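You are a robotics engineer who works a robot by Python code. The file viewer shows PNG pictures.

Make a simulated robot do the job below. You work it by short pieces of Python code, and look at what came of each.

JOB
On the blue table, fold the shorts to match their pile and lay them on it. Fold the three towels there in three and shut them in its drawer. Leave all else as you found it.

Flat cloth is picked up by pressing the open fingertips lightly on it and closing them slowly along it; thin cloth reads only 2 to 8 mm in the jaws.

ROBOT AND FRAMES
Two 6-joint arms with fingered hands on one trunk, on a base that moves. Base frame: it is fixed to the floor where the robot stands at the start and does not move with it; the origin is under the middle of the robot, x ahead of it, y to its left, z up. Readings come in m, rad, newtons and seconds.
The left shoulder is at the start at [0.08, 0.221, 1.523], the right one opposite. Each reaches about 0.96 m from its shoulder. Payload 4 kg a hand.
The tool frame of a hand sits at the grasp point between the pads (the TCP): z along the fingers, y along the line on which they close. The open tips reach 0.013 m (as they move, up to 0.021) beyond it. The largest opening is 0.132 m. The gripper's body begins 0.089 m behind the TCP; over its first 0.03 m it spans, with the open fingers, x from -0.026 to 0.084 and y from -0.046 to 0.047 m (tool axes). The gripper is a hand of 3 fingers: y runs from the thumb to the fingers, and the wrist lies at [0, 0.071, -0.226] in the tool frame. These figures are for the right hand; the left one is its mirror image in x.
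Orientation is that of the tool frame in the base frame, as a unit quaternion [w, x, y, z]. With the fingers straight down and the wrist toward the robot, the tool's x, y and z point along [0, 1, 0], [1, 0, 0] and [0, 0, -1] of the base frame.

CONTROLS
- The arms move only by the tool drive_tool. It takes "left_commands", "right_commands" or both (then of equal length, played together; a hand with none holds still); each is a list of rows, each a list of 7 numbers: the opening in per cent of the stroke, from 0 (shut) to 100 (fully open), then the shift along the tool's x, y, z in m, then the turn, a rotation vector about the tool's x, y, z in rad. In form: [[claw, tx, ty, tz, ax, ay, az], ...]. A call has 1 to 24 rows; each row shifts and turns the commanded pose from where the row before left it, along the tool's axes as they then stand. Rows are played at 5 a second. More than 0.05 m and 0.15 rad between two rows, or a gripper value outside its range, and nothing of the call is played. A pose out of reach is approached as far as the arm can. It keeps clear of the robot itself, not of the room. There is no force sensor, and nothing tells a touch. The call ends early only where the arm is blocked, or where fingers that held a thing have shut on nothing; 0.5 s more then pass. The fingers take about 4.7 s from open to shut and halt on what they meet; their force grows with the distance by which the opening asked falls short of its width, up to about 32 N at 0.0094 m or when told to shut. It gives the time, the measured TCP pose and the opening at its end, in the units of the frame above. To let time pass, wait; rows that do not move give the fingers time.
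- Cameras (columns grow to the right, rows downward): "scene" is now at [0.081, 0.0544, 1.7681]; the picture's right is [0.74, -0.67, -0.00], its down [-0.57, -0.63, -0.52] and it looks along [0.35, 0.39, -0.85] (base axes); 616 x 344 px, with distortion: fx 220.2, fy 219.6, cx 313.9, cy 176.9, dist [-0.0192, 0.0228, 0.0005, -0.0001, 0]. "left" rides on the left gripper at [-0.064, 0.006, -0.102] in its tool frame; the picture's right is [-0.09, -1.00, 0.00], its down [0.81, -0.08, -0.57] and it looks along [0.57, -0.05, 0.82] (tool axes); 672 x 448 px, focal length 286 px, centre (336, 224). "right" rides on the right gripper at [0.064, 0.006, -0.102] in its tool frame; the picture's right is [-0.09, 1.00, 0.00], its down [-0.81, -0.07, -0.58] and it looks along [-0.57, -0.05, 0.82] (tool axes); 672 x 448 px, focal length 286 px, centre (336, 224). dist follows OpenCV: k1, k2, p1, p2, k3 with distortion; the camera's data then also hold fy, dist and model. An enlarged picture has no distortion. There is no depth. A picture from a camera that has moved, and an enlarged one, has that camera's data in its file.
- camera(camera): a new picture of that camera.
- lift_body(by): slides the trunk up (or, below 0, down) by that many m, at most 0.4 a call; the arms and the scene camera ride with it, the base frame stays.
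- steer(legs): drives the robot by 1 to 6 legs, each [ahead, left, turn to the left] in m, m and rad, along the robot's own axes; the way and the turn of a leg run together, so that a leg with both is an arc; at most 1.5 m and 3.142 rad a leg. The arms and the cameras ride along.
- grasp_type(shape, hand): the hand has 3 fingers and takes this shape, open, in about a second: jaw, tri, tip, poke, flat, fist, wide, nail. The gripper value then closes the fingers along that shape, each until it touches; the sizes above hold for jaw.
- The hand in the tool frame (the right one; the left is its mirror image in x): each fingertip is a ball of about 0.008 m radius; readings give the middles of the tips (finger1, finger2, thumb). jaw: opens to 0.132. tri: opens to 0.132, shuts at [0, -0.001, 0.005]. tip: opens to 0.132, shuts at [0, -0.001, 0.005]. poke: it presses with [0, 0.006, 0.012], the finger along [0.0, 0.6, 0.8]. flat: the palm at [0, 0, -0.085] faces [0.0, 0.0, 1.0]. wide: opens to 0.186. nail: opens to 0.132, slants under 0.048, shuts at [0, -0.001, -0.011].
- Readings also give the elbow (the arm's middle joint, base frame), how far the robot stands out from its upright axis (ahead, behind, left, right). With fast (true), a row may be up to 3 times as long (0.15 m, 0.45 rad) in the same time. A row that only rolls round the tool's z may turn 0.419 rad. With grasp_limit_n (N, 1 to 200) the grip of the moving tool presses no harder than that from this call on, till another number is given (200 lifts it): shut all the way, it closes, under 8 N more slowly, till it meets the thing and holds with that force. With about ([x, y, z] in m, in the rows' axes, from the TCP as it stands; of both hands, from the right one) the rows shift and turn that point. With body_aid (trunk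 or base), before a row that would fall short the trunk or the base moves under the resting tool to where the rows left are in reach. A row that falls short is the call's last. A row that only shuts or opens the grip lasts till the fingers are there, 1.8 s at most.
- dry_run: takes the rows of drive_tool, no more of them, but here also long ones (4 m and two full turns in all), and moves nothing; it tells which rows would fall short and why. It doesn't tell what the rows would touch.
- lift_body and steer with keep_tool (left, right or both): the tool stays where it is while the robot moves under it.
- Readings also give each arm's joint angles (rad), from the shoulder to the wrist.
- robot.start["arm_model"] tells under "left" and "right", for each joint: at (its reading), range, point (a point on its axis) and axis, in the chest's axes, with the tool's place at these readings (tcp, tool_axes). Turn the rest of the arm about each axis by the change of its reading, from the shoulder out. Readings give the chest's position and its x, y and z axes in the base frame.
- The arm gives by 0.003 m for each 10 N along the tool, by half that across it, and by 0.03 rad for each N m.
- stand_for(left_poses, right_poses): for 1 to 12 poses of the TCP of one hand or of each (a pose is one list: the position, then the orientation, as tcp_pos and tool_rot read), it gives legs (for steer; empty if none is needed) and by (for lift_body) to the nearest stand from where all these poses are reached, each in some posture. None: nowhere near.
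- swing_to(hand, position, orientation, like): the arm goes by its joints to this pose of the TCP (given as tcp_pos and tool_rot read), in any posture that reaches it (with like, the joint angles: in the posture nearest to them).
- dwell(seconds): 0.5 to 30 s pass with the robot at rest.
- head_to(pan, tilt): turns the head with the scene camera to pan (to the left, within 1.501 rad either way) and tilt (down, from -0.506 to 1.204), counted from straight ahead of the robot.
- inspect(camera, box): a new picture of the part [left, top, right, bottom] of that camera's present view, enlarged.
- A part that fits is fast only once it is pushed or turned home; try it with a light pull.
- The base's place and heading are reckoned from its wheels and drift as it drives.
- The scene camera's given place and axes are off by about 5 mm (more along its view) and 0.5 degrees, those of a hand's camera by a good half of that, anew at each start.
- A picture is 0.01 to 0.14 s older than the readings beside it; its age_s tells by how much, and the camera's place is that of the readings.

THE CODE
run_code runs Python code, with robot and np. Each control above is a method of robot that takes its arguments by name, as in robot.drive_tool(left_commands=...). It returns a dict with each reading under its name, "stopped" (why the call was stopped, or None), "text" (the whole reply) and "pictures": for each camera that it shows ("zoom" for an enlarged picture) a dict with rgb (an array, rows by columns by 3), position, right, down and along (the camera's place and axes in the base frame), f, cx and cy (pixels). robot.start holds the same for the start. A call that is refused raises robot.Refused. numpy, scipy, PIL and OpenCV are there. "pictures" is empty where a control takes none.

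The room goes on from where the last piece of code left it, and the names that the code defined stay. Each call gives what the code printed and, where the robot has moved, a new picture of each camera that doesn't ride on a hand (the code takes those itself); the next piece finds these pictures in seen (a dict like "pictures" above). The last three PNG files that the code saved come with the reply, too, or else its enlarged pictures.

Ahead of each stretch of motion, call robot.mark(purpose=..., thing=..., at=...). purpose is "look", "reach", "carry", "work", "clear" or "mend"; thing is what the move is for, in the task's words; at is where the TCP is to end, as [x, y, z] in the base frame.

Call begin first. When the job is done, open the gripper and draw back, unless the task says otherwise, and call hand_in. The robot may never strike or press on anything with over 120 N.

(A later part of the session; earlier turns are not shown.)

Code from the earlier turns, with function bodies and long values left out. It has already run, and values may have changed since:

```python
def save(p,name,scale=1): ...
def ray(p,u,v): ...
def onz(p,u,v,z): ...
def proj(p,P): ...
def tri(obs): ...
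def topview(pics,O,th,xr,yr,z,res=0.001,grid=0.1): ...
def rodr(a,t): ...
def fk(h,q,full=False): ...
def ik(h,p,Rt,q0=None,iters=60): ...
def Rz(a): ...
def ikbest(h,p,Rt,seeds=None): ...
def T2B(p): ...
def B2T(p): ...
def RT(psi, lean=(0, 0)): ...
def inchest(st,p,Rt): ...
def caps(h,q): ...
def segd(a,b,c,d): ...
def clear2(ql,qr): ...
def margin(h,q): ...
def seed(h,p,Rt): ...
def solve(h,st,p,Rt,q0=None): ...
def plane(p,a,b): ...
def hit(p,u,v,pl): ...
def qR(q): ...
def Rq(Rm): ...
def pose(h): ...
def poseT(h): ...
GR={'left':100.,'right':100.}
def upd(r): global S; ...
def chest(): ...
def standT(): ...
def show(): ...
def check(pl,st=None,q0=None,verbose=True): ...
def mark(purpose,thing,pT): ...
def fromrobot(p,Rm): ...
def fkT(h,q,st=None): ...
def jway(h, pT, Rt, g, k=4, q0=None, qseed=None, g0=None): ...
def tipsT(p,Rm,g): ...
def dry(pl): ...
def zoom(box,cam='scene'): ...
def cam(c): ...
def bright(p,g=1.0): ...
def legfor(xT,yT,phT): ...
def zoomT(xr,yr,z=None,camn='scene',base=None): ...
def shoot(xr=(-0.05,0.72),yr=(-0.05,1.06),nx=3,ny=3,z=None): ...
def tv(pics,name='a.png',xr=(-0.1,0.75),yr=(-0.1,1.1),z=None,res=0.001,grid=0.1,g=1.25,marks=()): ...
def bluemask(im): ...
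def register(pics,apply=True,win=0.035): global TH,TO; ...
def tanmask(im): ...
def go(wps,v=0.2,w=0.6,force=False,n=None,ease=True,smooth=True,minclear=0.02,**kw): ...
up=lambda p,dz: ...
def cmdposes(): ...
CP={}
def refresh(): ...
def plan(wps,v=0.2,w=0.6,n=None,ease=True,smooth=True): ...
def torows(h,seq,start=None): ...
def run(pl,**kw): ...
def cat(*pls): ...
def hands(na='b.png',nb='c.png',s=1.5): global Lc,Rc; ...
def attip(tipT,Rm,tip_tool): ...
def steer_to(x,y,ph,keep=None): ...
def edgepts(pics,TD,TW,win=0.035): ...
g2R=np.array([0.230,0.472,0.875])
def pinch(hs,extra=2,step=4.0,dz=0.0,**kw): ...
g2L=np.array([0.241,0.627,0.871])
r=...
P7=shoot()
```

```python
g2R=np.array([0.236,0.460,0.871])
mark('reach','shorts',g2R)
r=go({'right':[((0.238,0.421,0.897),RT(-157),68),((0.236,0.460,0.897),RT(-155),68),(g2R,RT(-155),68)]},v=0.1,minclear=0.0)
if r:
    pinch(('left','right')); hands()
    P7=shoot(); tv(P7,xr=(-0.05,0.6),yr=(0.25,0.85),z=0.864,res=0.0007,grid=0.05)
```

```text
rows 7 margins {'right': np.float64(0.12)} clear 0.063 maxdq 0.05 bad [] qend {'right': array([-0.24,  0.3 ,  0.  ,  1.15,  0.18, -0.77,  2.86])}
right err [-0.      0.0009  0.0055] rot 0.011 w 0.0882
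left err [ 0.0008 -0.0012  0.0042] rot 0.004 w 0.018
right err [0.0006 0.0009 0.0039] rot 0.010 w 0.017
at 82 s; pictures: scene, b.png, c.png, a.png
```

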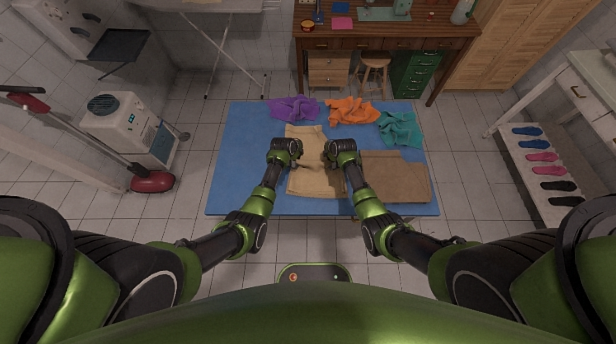

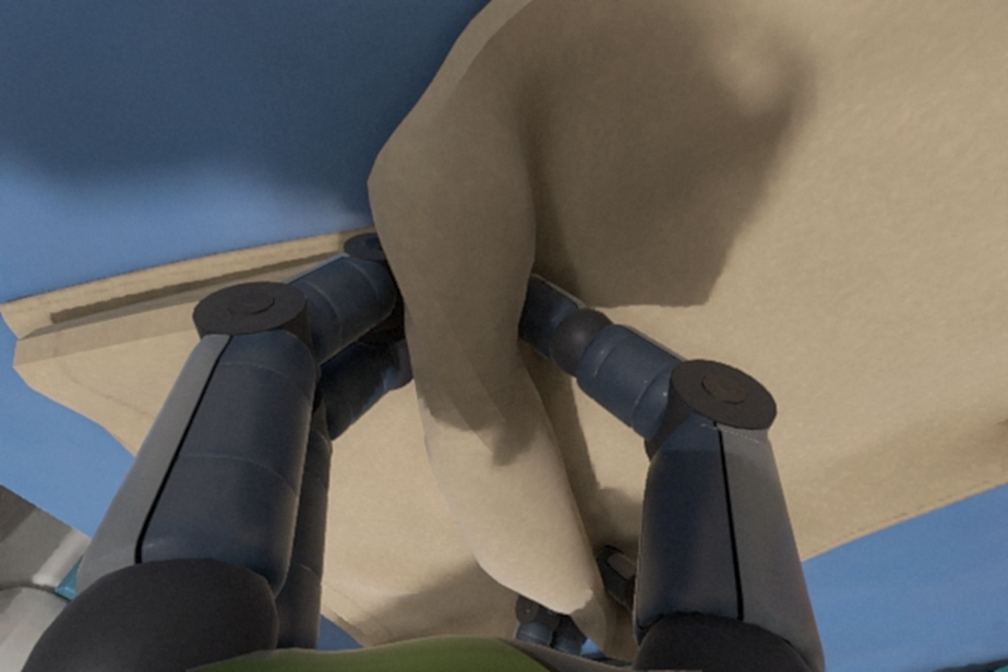

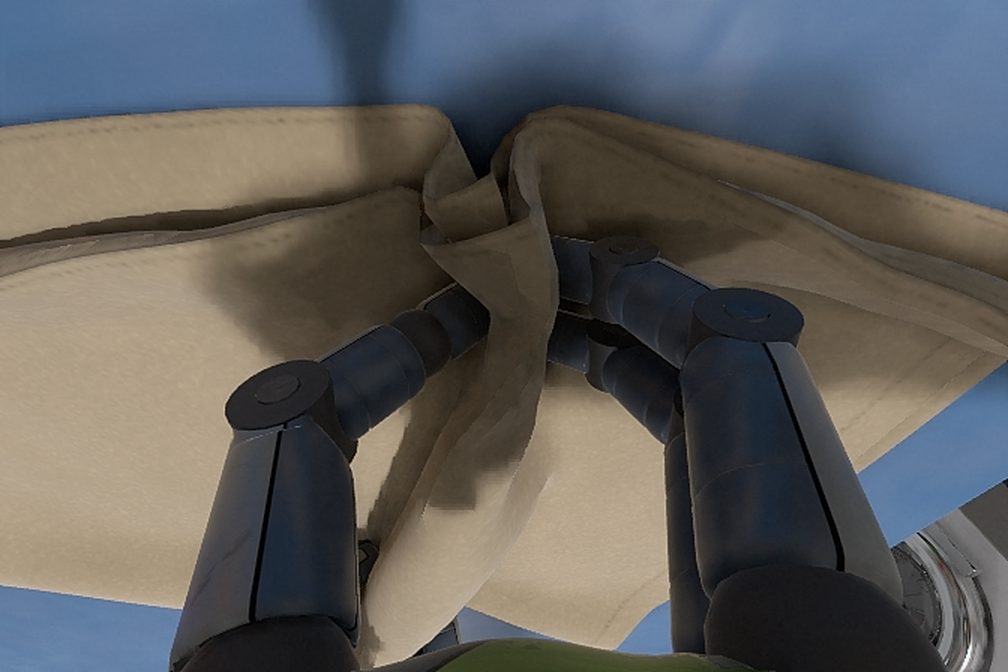

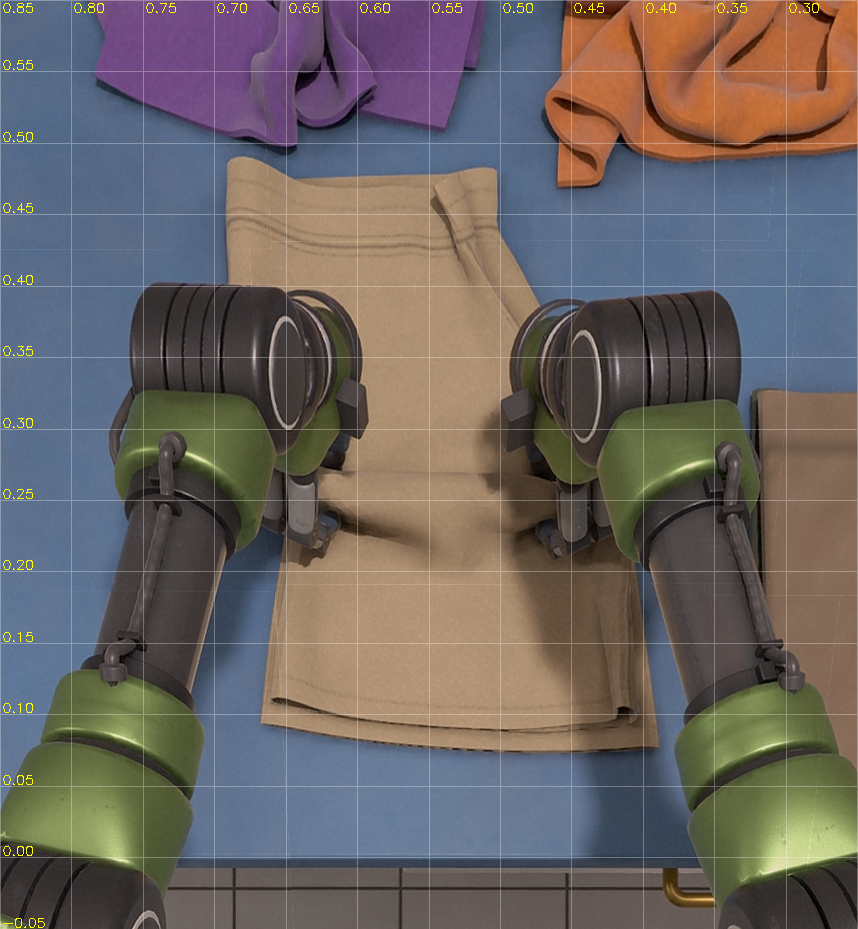

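```python
mark('carry','shorts',(0.27,0.627,1.17))
r=go({'left':[((0.245,0.627,0.96),RT(155),0)],'right':[((0.241,0.461,0.96),RT(-155),0)]},v=0.1,minclear=0.0)
hands(); save(bright(zoom([255,105,385,215]),1.2),'a.png',2)
```

```text
rows 7 margins {'left': np.float64(0.12), 'right': np.float64(0.09)} clear 0.066 maxdq 0.06 bad [] qend {'left': array([-0.21,  0.29,  0.  ,  1.41,  0.17, -1.03,  2.88]), 'right': array([-0.24,  0.29,  0.  ,  1.42,  0.15, -1.03,  2.91])}
left err [-0.0003 -0.0007 -0.0003] rot 0.004 w 0.0152
right err [ 0.0002  0.001  -0.0004] rot 0.010 w 0.0167
at 84 s; pictures: scene, b.png, c.png, a.png
```

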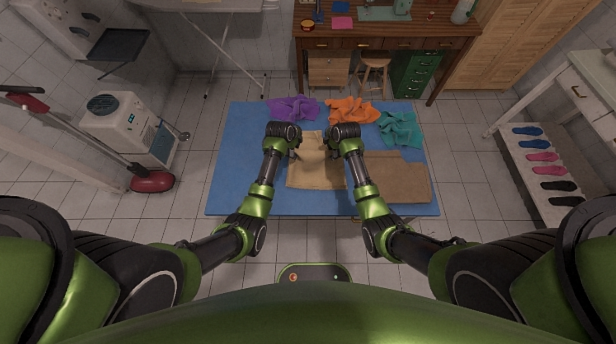

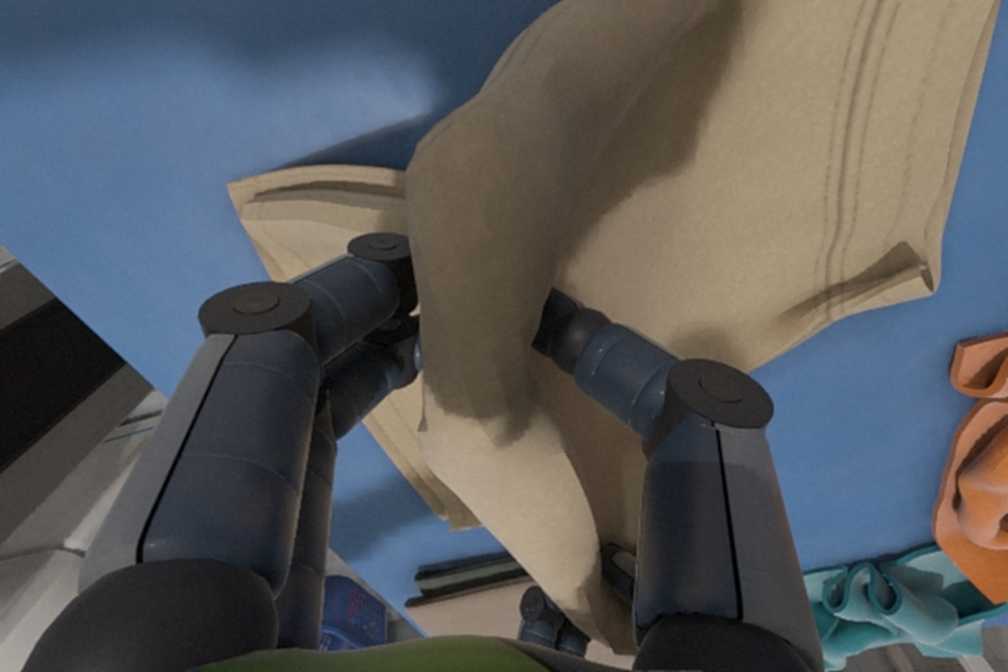

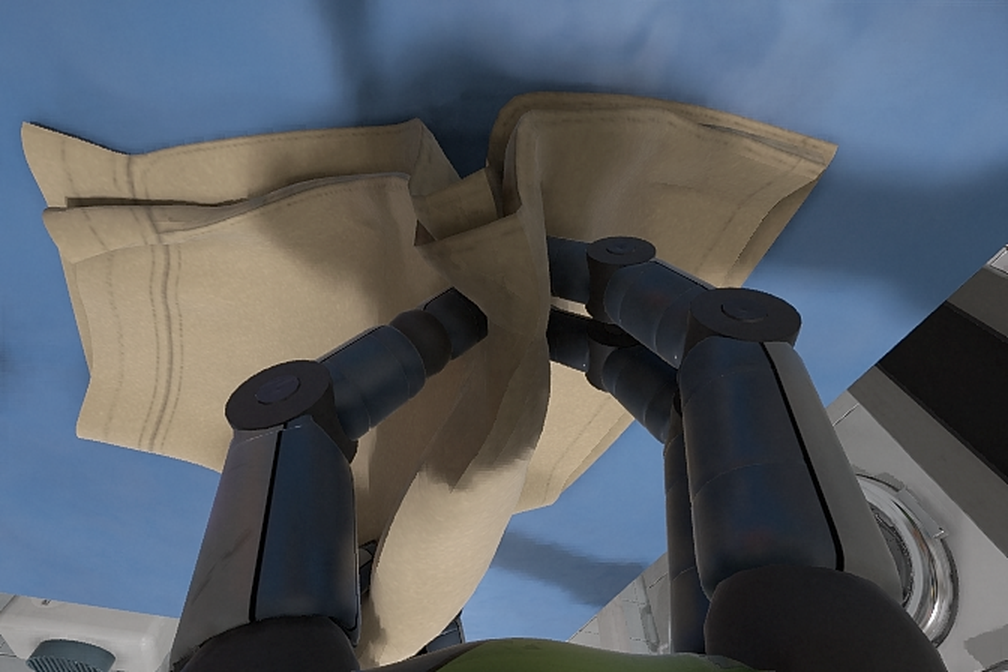

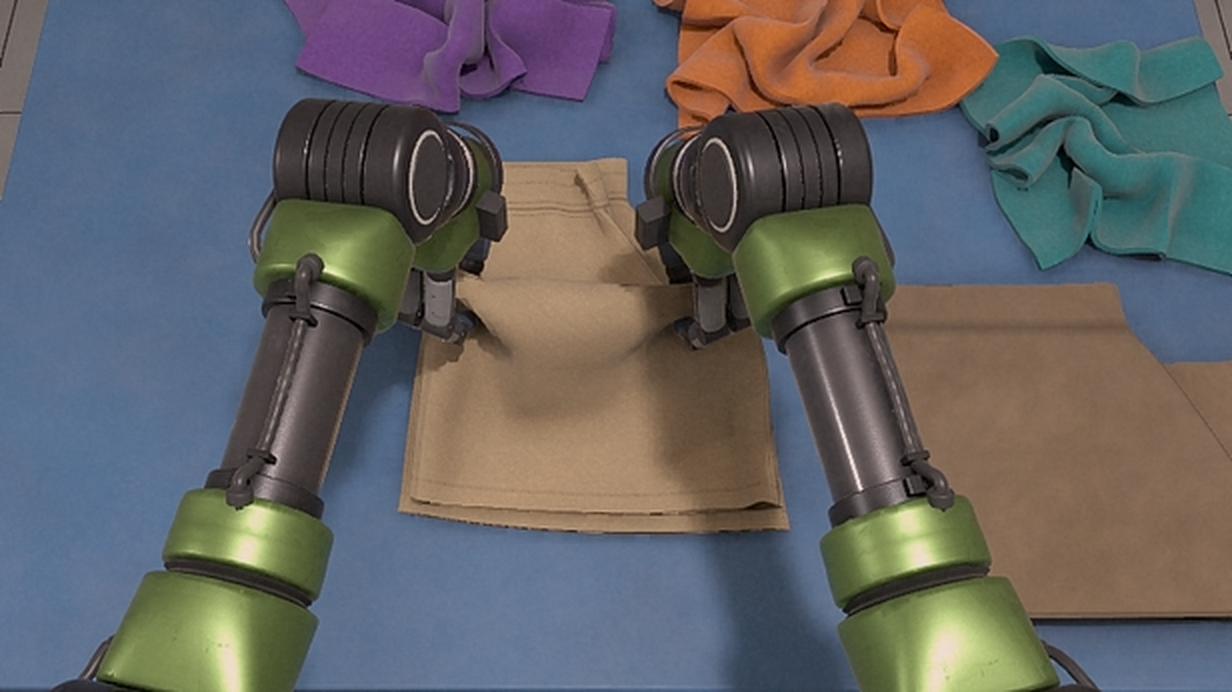

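```python
mark('carry','shorts',(0.31,0.26,1.17))
r=go({'left':[((0.275,0.627,1.09),RT(153),0),((0.31,0.627,1.175),RT(151),0)],'right':[((0.272,0.461,1.09),RT(-153),0),((0.308,0.461,1.175),RT(-151),0)]},v=0.15,minclear=0.0)
if r:
    st=standT(); steer_to(st[0],st[1]-0.366,0)
    P8=shoot(); register(P8); show(); tv(P8,xr=(-0.05,0.7),yr=(-0.1,0.6),z=0.888,res=0.0008,grid=0.05); hands()
```

```text
rows 10 margins {'left': np.float64(0.12), 'right': np.float64(0.09)} clear 0.065 maxdq 0.07 bad [] qend {'left': array([-0.18,  0.62,  0.  ,  1.54,  0.21, -1.49,  2.87]), 'right': array([-0.2 ,  0.62,  0.  ,  1.54,  0.19, -1.49,  2.89])}
left err [ 0.0005 -0.0004  0.0001] rot 0.006 w 0.015
right err [-0.0002  0.0019 -0.0011] rot 0.011 w 0.0162
stand [-0.375  0.171 -0.653  1.523]
register [-0.0025 -0.0067 -0.0034] {'L': (58, -0.0004), 'R': (36, 0.0014), 'F': (19, 0.0002)} mad 0.0004
left T [0.3142 0.2628 1.1749] z [ 0.  0. -1.] psi 151 w 0.015 q [-0.188, 0.614, 0.0, 1.566, 0.197, -1.503, 2.882]
right T [0.3105 0.0996 1.1743] z [-0.   -0.01 -1.  ] psi -151 w 0.0162 q [-0.199, 0.611, 0.0, 1.569, 0.194, -1.506, 2.883]
stand [-0.373  0.176 -0.458  1.523] t 89.2
at 93 s; pictures: scene, a.png, b.png, c.png
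```

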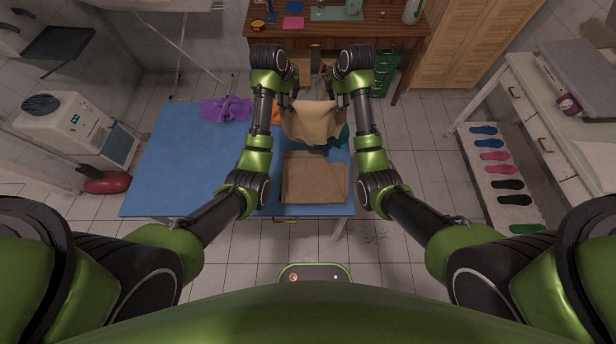

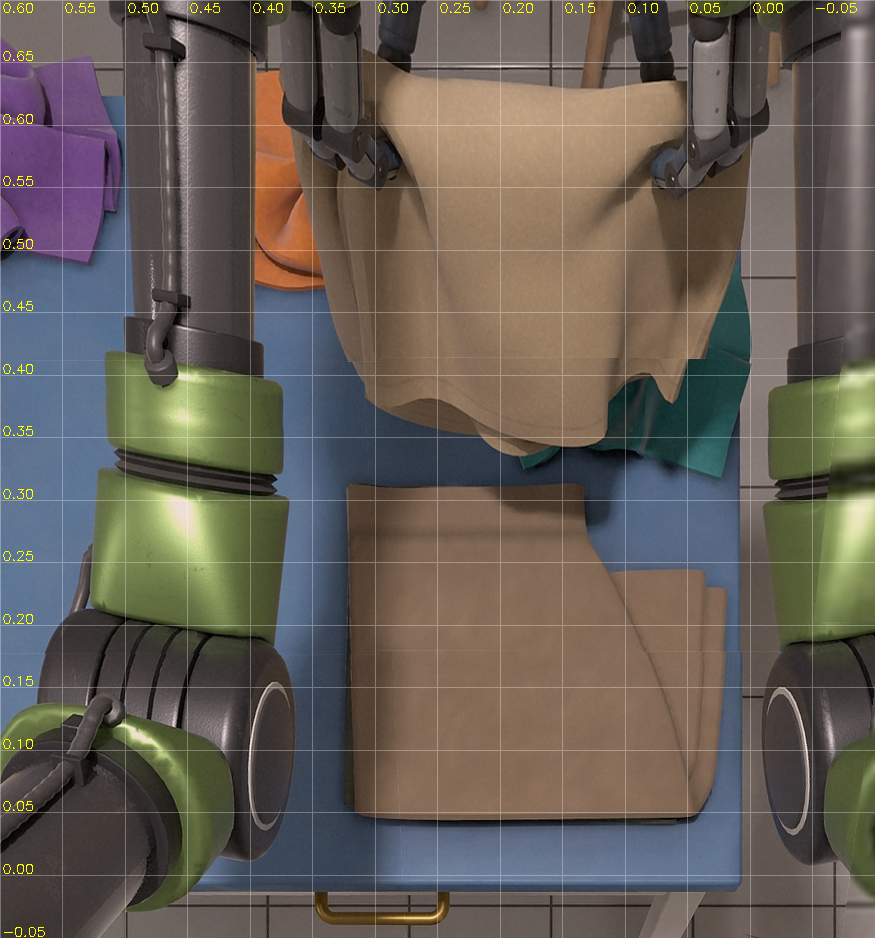

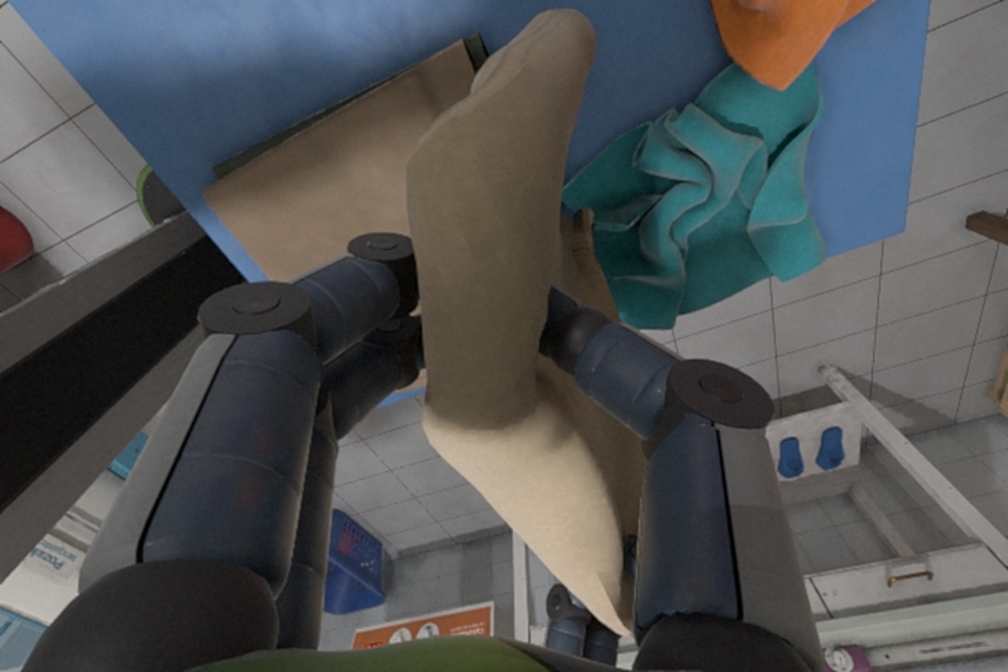

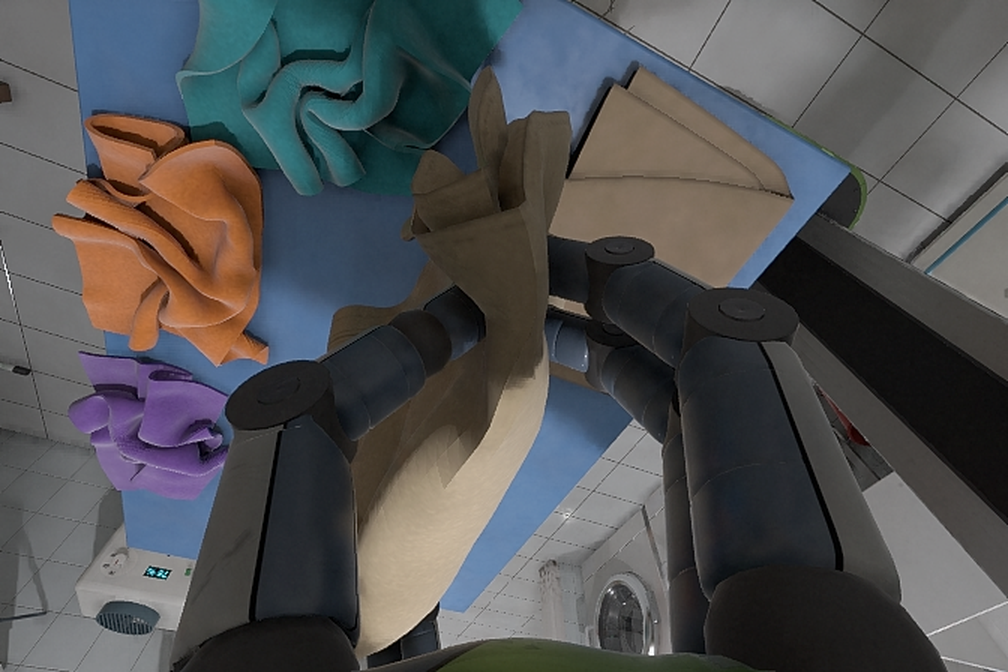

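```python
yl,yr_=0.260,0.096
pts=[(0.318,1.14,0),(0.235,1.06,-8),(0.15,0.98,-18),(0.095,0.928,-27),(0.076,0.913,-30)]
mark('carry','shorts',(0.076,yl,0.913))
wp={'left':[((x,yl,z),RT(151,(l,0.25*-l)),0) for x,z,l in pts],'right':[((x-0.003,yr_,z),RT(-151,(l,0.25*l)),0) for x,z,l in pts]}
r=go(wp,v=0.11,minclear=0.0)
show()
P8=shoot(); tv(P8,xr=(-0.05,0.5),yr=(-0.1,0.5),z=0.895,res=0.0006,grid=0.05); hands()
```

```text
rows 19 margins {'left': np.float64(0.14), 'right': np.float64(0.11)} clear 0.064 maxdq 0.12 bad [] qend {'left': array([-0.34, -0.41,  0.  ,  1.82,  0.35, -0.2 ,  2.63]), 'right': array([-0.39, -0.4 ,  0.  ,  1.81,  0.2 , -0.19,  2.79])}
left err [ 0.0011 -0.0032  0.0001] rot 0.012 w 0.0142
right err [-0.0001 -0.0054  0.0009] rot 0.015 w 0.0158
left T [0.0771 0.2568 0.9131] z [ 0.5  -0.12 -0.86] psi 149 w 0.0142 q [-0.389, -0.401, 0.0, 1.813, 0.08, -0.185, 2.913]
right T [0.0729 0.0906 0.9139] z [ 0.5   0.12 -0.86] psi -148 w 0.0158 q [-0.349, -0.415, 0.0, 1.827, 0.394, -0.206, 2.574]
stand [-0.373  0.176 -0.458  1.523] t 97.8
at 98 s; pictures: scene, a.png, b.png, c.png
```

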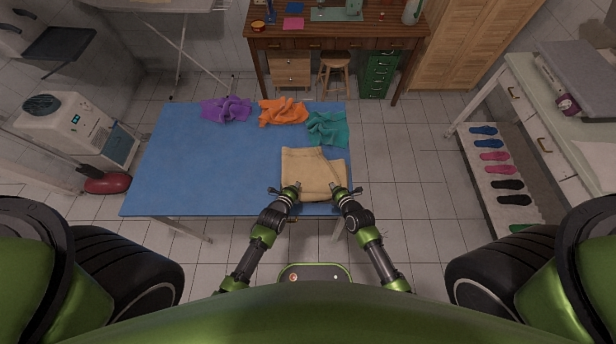

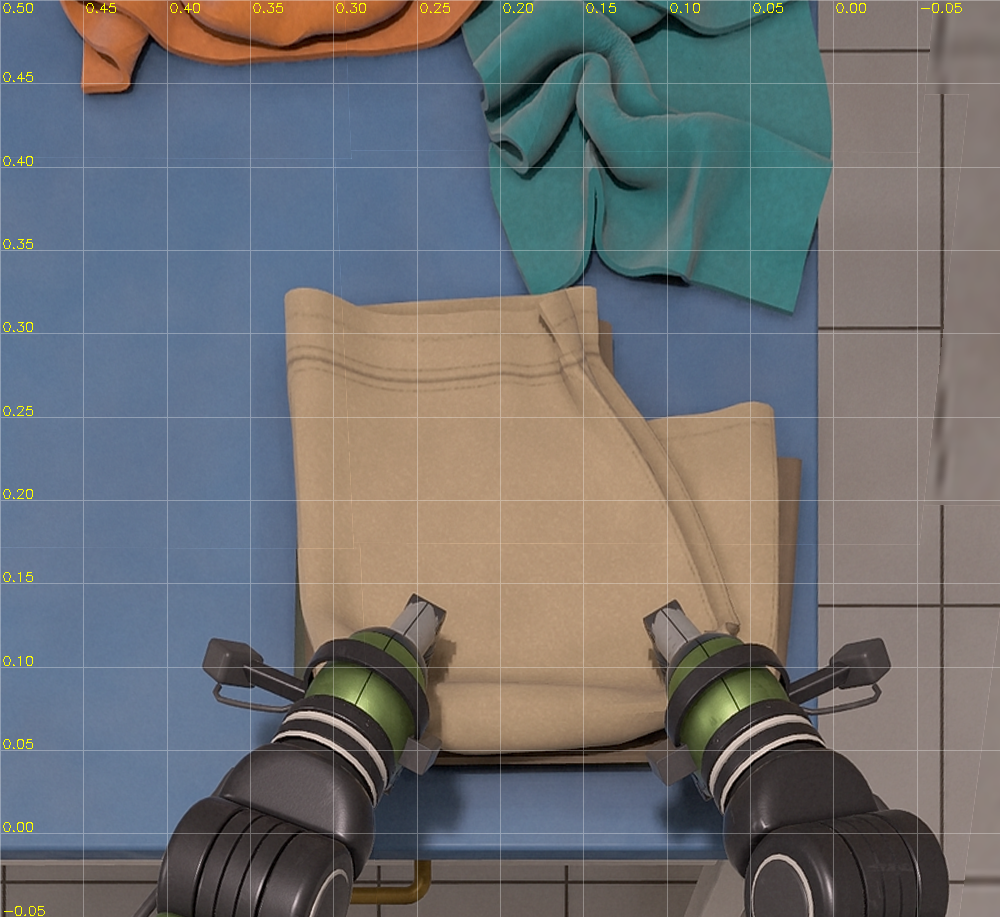

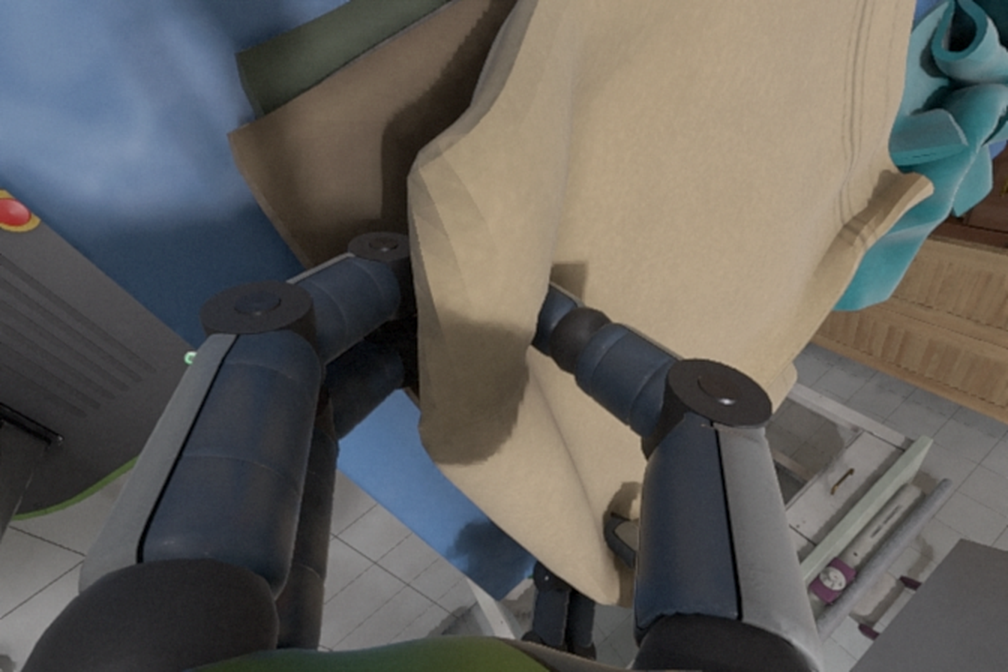

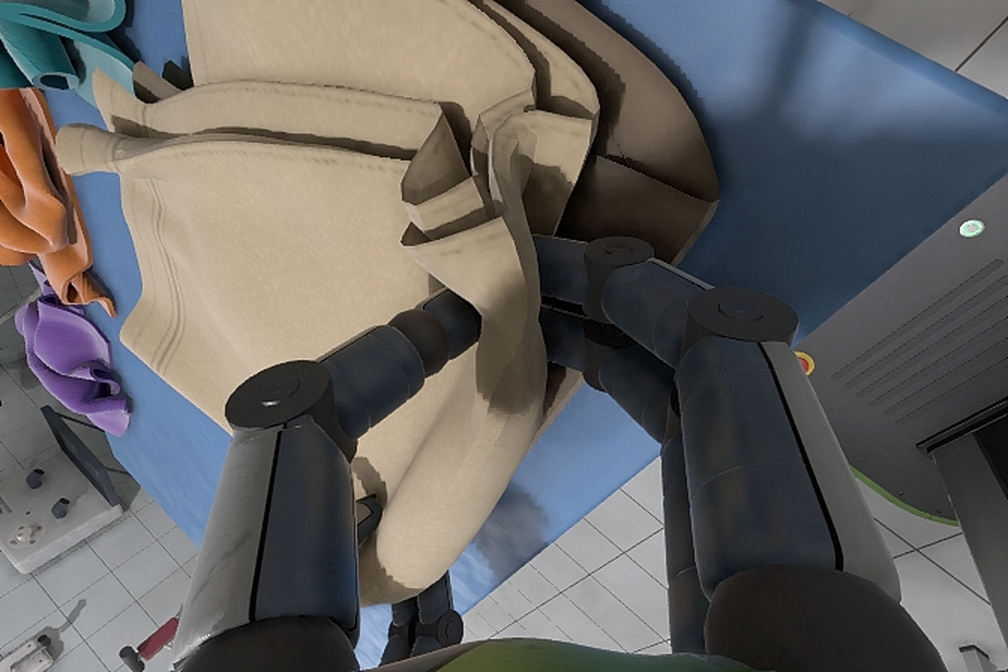

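```python
refresh(); pL,RL=CP['left']; pR,RR=CP['right']
mark('clear','shorts',pL+[-0.03,0.03,0.09])
r=go({'left':[(pL+[-0.010,0.002,0.004],RL,42),(pL+[-0.040,0.01,0.008],RL,42),(pL+[-0.055,0.02,0.035],RT(149,(-24,6)),42),(pL+[-0.02,0.04,0.09],RT(146,(-10,2)),42)],
      'right':[(pR+[-0.010,0.0,0.004],RR,42),(pR+[-0.040,-0.008,0.008],RR,42),(pR+[-0.055,-0.02,0.035],RT(-149,(-24,-6)),42),(pR+[-0.02,-0.06,0.09],RT(-146,(-10,-2)),42)]},v=0.12,minclear=0.0)
P9=shoot(); tv(P9,xr=(-0.05,0.5),yr=(-0.1,0.5),z=0.895,res=0.0006,grid=0.05); hands()
```

```text
rows 18 margins {'left': np.float64(0.26), 'right': np.float64(0.15)} clear 0.092 maxdq 0.26 bad [] qend {'left': array([-0.18, -0.32,  0.  ,  2.16,  0.3 , -1.03,  2.67]), 'right': array([-0.13, -0.32,  0.  ,  2.17,  0.35, -1.06,  2.6 ])}
left err [-0.0003 -0.0016  0.0005] rot 0.012 w 0.055
right err [0.0008 0.0002 0.0002] rot 0.011 w 0.0544
at 103 s; pictures: scene, a.png, b.png, c.png
```

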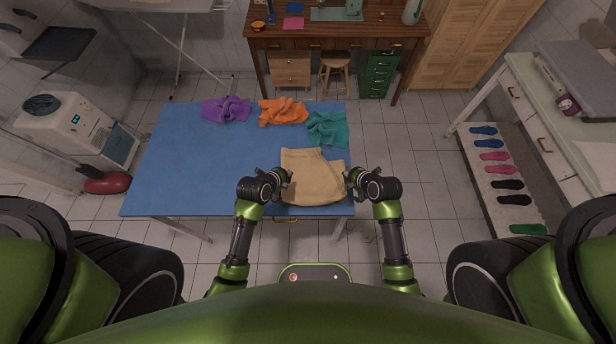

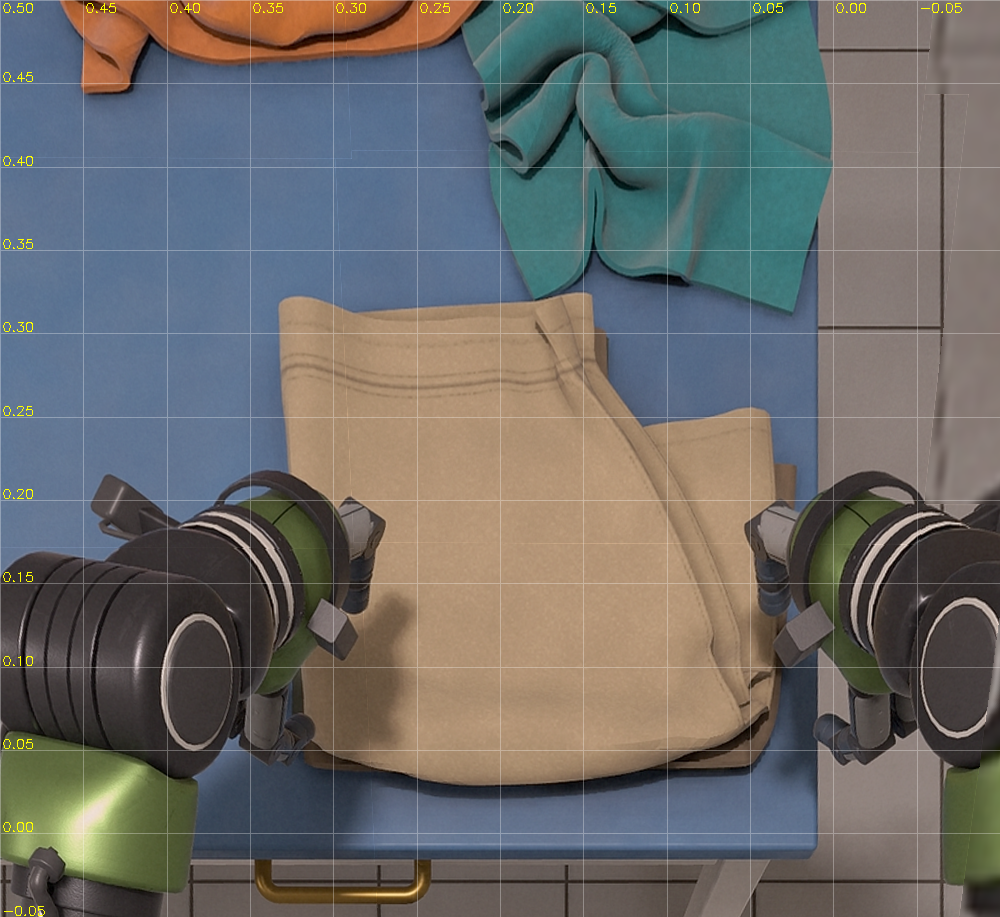

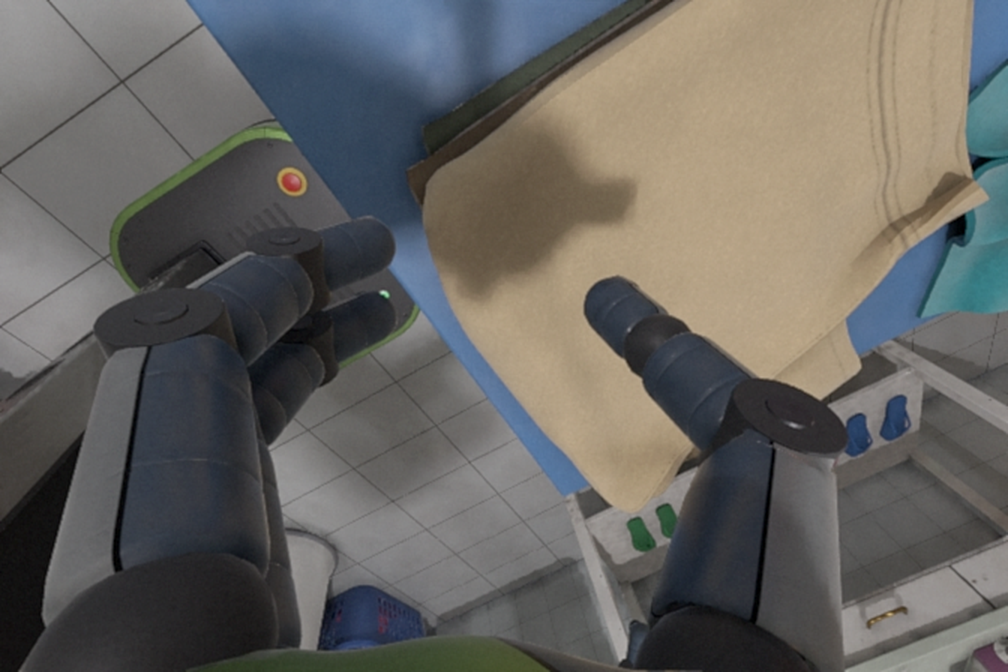

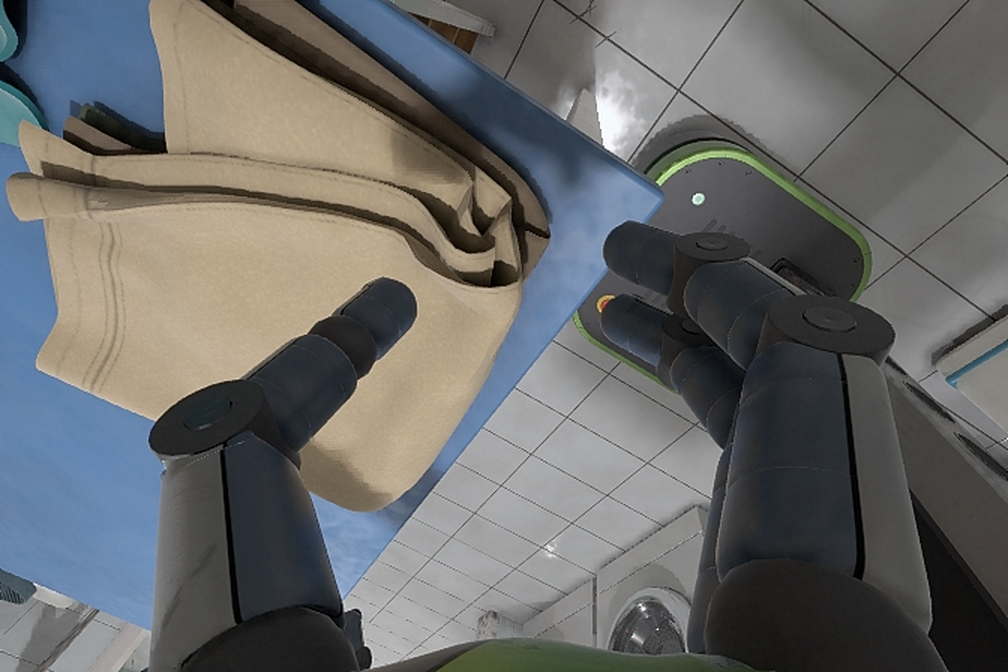

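```python
base=cam('scene')
zt=zoomT((0.31,0.62),(-0.03,0.26),0.87,base=base); save(bright(zt,1.5),'a.png',2)
zo=zoomT((0.46,0.70),(0.18,0.50),0.87,base=base); save(bright(zo,1.2),'b.png',2)
zu=zoomT((0.48,0.70),(0.50,0.84),0.87,base=base); save(bright(zu,1.5),'c.png',2)
print(zt['f'],zo['f'],zu['f'])
```

```text
1546.7 2112.0 1873.0
at 103 s; pictures: a.png, b.png, c.png
```

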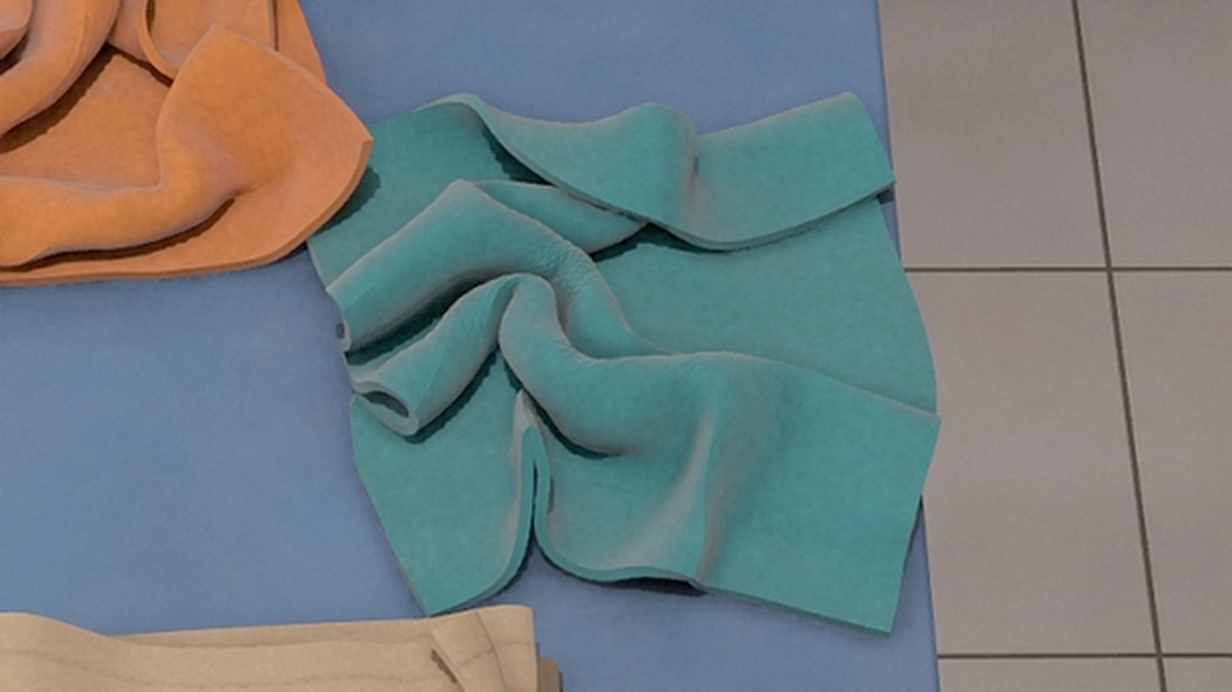

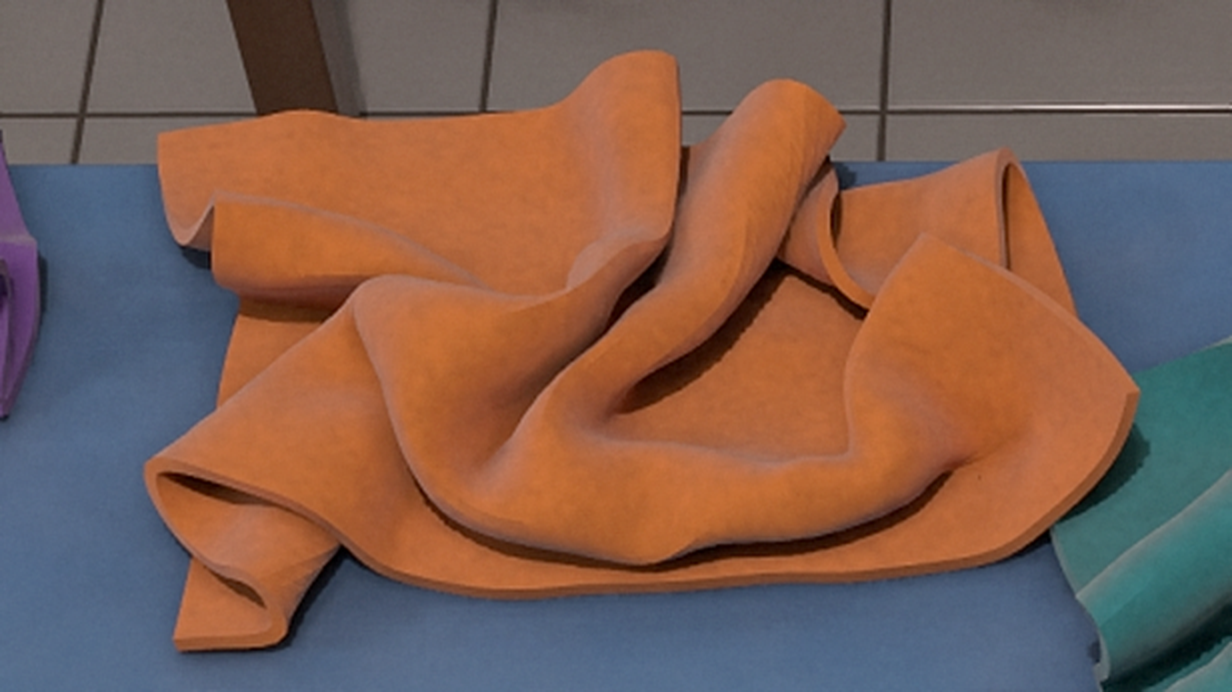

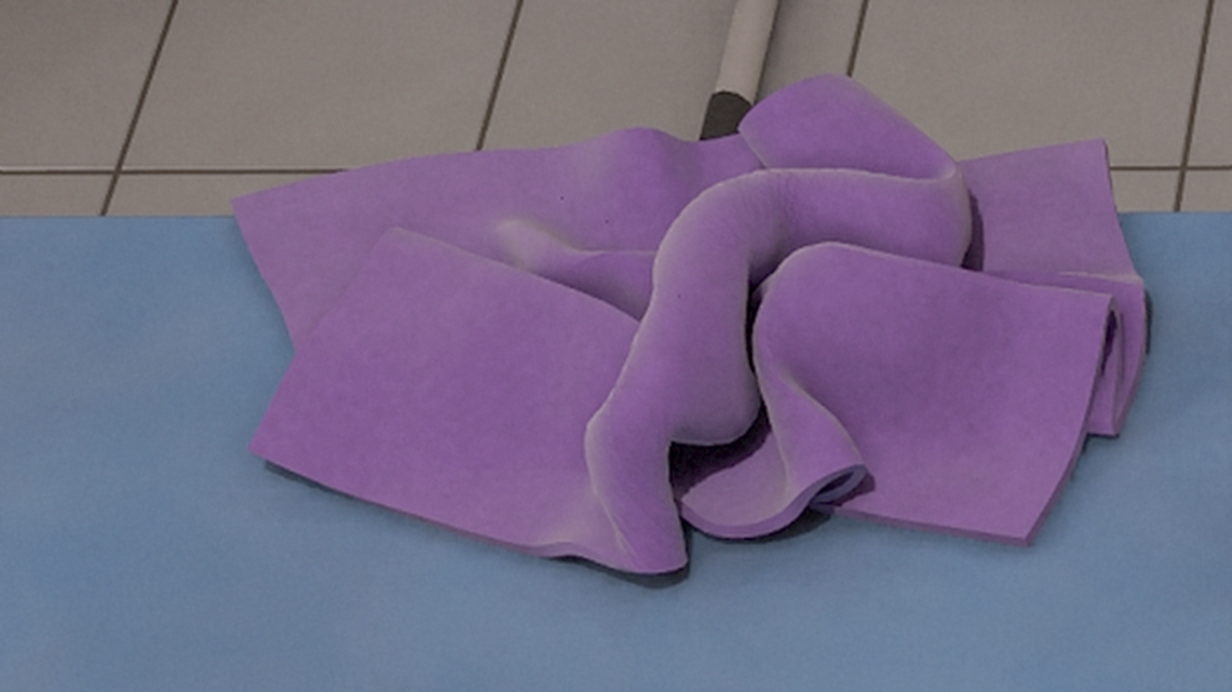

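```python
P10=shoot(xr=(0.28,0.74),yr=(-0.06,0.52),nx=2,ny=2)
tv(P10,'a.png',xr=(0.28,0.74),yr=(-0.06,0.52),z=0.864,res=0.0005,grid=0.05,g=1.5)
P11=shoot(xr=(0.45,0.76),yr=(0.45,0.9),nx=1,ny=2)
tv(P11,'b.png',xr=(0.45,0.76),yr=(0.45,0.9),z=0.864,res=0.0005,grid=0.05,g=1.5)
```

```text
at 103 s; pictures: a.png, b.png
```

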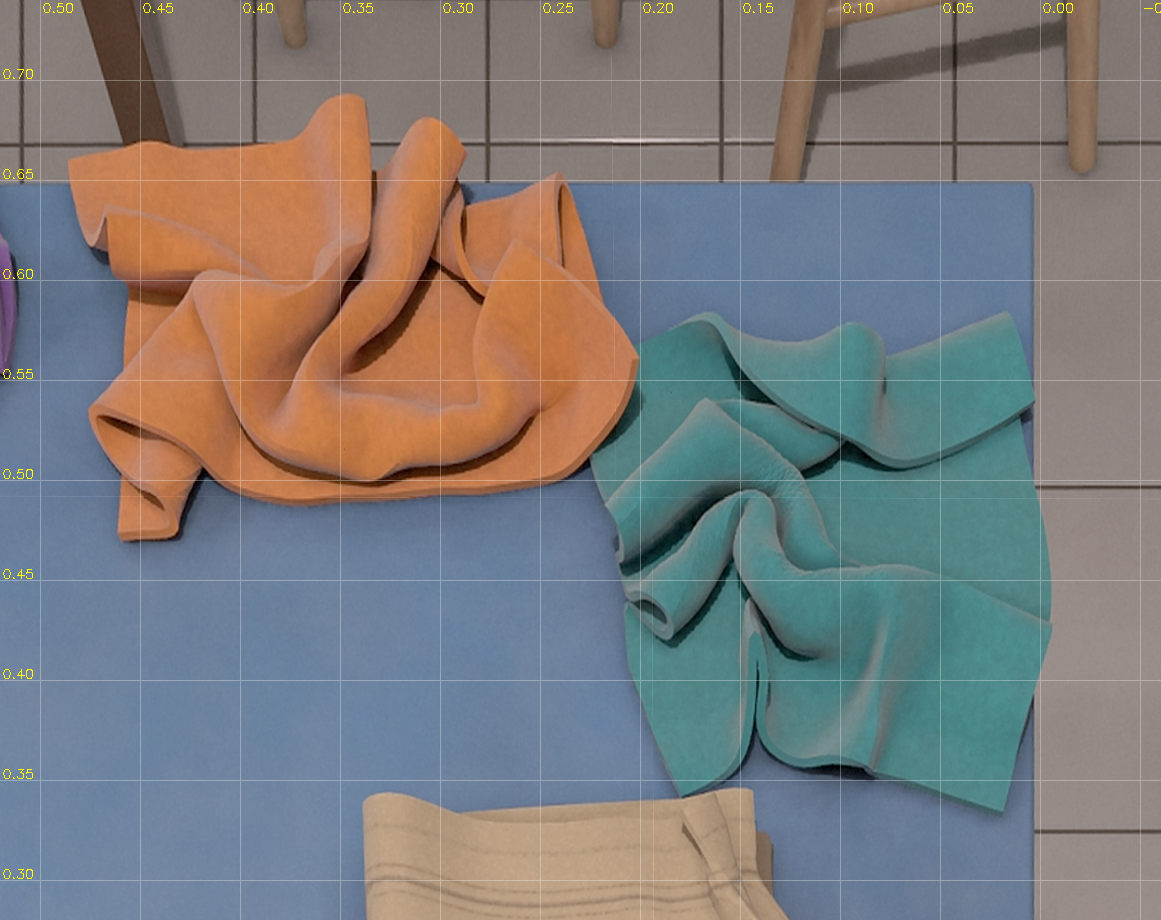

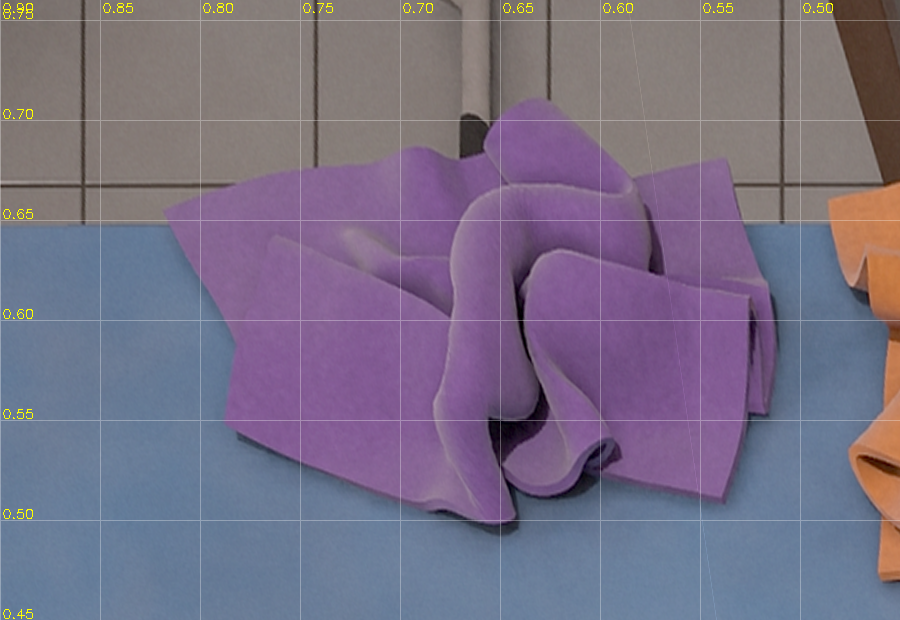

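```python
zl=zoom([320,205,360,250]); save(bright(zl,1.3),'a.png',1.5)
print('leg foot',B2T(onz(base,334,241,0)))
st1=(-0.26,0.16,0,1.523)
for h,p,psi in (('right',(0.3665,0.049,0.872),-115),('right',(0.37,-0.05,0.90),-115),('left',(0.37,0.16,0.872),115),('left',(0.37,0.16,0.872),135)):
    q,e=solve(h,st1,p,RT(psi)); print(h,q.round(2),round(e,4),round(margin(h,q),2))
for z in (1.25,1.32):
  for x in (0.15,0.25,0.35):
    for lean in (0,-20,-40):
        q,e=solve('left',st1,(x,0.16+0.12,z),RT(125,(lean,0))); print(z,x,lean,q.round(2),round(e,4),round(margin('left',q),2))
```

```text
leg foot [0.0539 0.0198 0.    ]
right [-0.09  0.43  0.    0.95  0.68 -1.09  1.87] 0.0 0.6
right [ 0.1   0.42  0.    1.05  0.68 -1.28  1.77] 0.0 0.7
left [-0.29  0.53  0.    0.78  0.65 -0.92  2.  ] 0.0001 0.43
left [-0.33  0.47  0.    0.89  0.43 -0.76  2.46] 0.0 0.54
1.25 0.15 0 [-0.14  0.27  0.    2.51  0.61 -2.01  2.82] 0.0594 0.0
1.25 0.15 -20 [-0.19  0.02  0.    2.57  0.43 -1.84  2.58] 0.0606 0.0
1.25 0.15 -40 [-0.26 -0.38  0.    2.57  0.34 -1.26  2.32] 0.1309 0.0
1.25 0.25 0 [-0.1   0.43  0.    2.19  0.58 -2.01  2.71] 0.0125 0.0
1.25 0.25 -20 [-0.13  0.23  0.    2.41  0.47 -1.77  2.51] 0.0 0.16
1.25 0.25 -40 [-0.16 -0.04  0.    2.53  0.42 -1.33  2.28] 0.0 0.03
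1.25 0.35 0 [-0.08  0.61  0.    1.84  0.55 -1.9   2.59] 0.0 0.11
1.25 0.35 -20 [-0.1   0.41  0.    2.09  0.49 -1.66  2.44] 0.0 0.35
1.25 0.35 -40 [-0.11  0.19  0.    2.24  0.47 -1.29  2.23] 0.0 0.32
1.32 0.15 0 [-0.12  0.54  0.    2.53  0.77 -2.01  3.  ] 0.1498 0.0
1.32 0.15 -20 [-0.19  0.3   0.    2.57  0.49 -2.01  2.73] 0.0575 0.0
1.32 0.15 -40 [-0.26 -0.11  0.    2.57  0.32 -1.64  2.44] 0.1777 0.0
1.32 0.25 0 [-0.1   0.61  0.    2.2   0.65 -2.01  2.83] 0.0729 0.0
1.32 0.25 -20 [-0.13  0.43  0.    2.44  0.51 -1.97  2.63] 0.0 0.04
1.32 0.25 -40 [-0.16  0.17  0.    2.57  0.41 -1.59  2.39] 0.0176 0.0
1.32 0.35 0 [-0.08  0.75  0.    1.84  0.58 -2.01  2.68] 0.0059 0.0
1.32 0.35 -20 [-0.1   0.57  0.    2.11  0.5  -1.81  2.52] 0.0 0.19
1.32 0.35 -40 [-0.11  0.35  0.    2.3   0.45 -1.48  2.32] 0.0001 0.27
at 103 s; pictures: a.png
```

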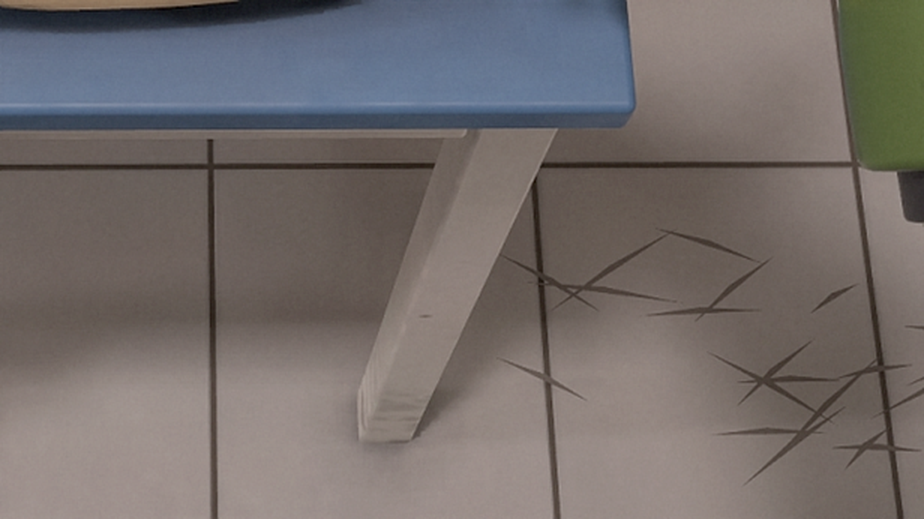

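```python
tR=np.array([0.366,0.049,0.872])
mark('reach','teal towel',tR)
steer_to(-0.26,0.165,0)
P=shoot(nx=2,ny=2); register(P)
r=go({'right':[((0.30,0.04,0.97),RT(-125),38),(up(tR,0.035),RT(-115),36)],'left':[((0.26,0.29,0.99),RT(135),38),((0.31,0.27,0.975),RT(125),36)]})
hands(); tv([Rc],'a.png',xr=(0.28,0.46),yr=(-0.05,0.22),z=0.866,res=0.0003,grid=0.02,g=1.5)
```

```text
stand [-0.258  0.168  0.001  1.523]
register [ 0.0037 -0.0019 -0.0005] {'L': (56, -0.0009), 'R': (32, 0.003), 'F': (44, 0.0001)} mad 0.0008
rows 8 margins {'right': np.float64(0.44), 'left': np.float64(0.34)} clear 0.138 maxdq 0.19 bad [] qend {'right': array([-0.07,  0.41,  0.  ,  1.1 ,  0.65, -1.2 ,  1.93]), 'left': array([-0.14,  0.21,  0.  ,  1.57,  0.51, -1.3 ,  2.3 ])}
right err [-0.0009  0.0015 -0.0012] rot 0.010 w 0.047
left err [-0.0006  0.0005  0.0002] rot 0.010 w 0.0488
at 107 s; pictures: scene, b.png, c.png, a.png
```

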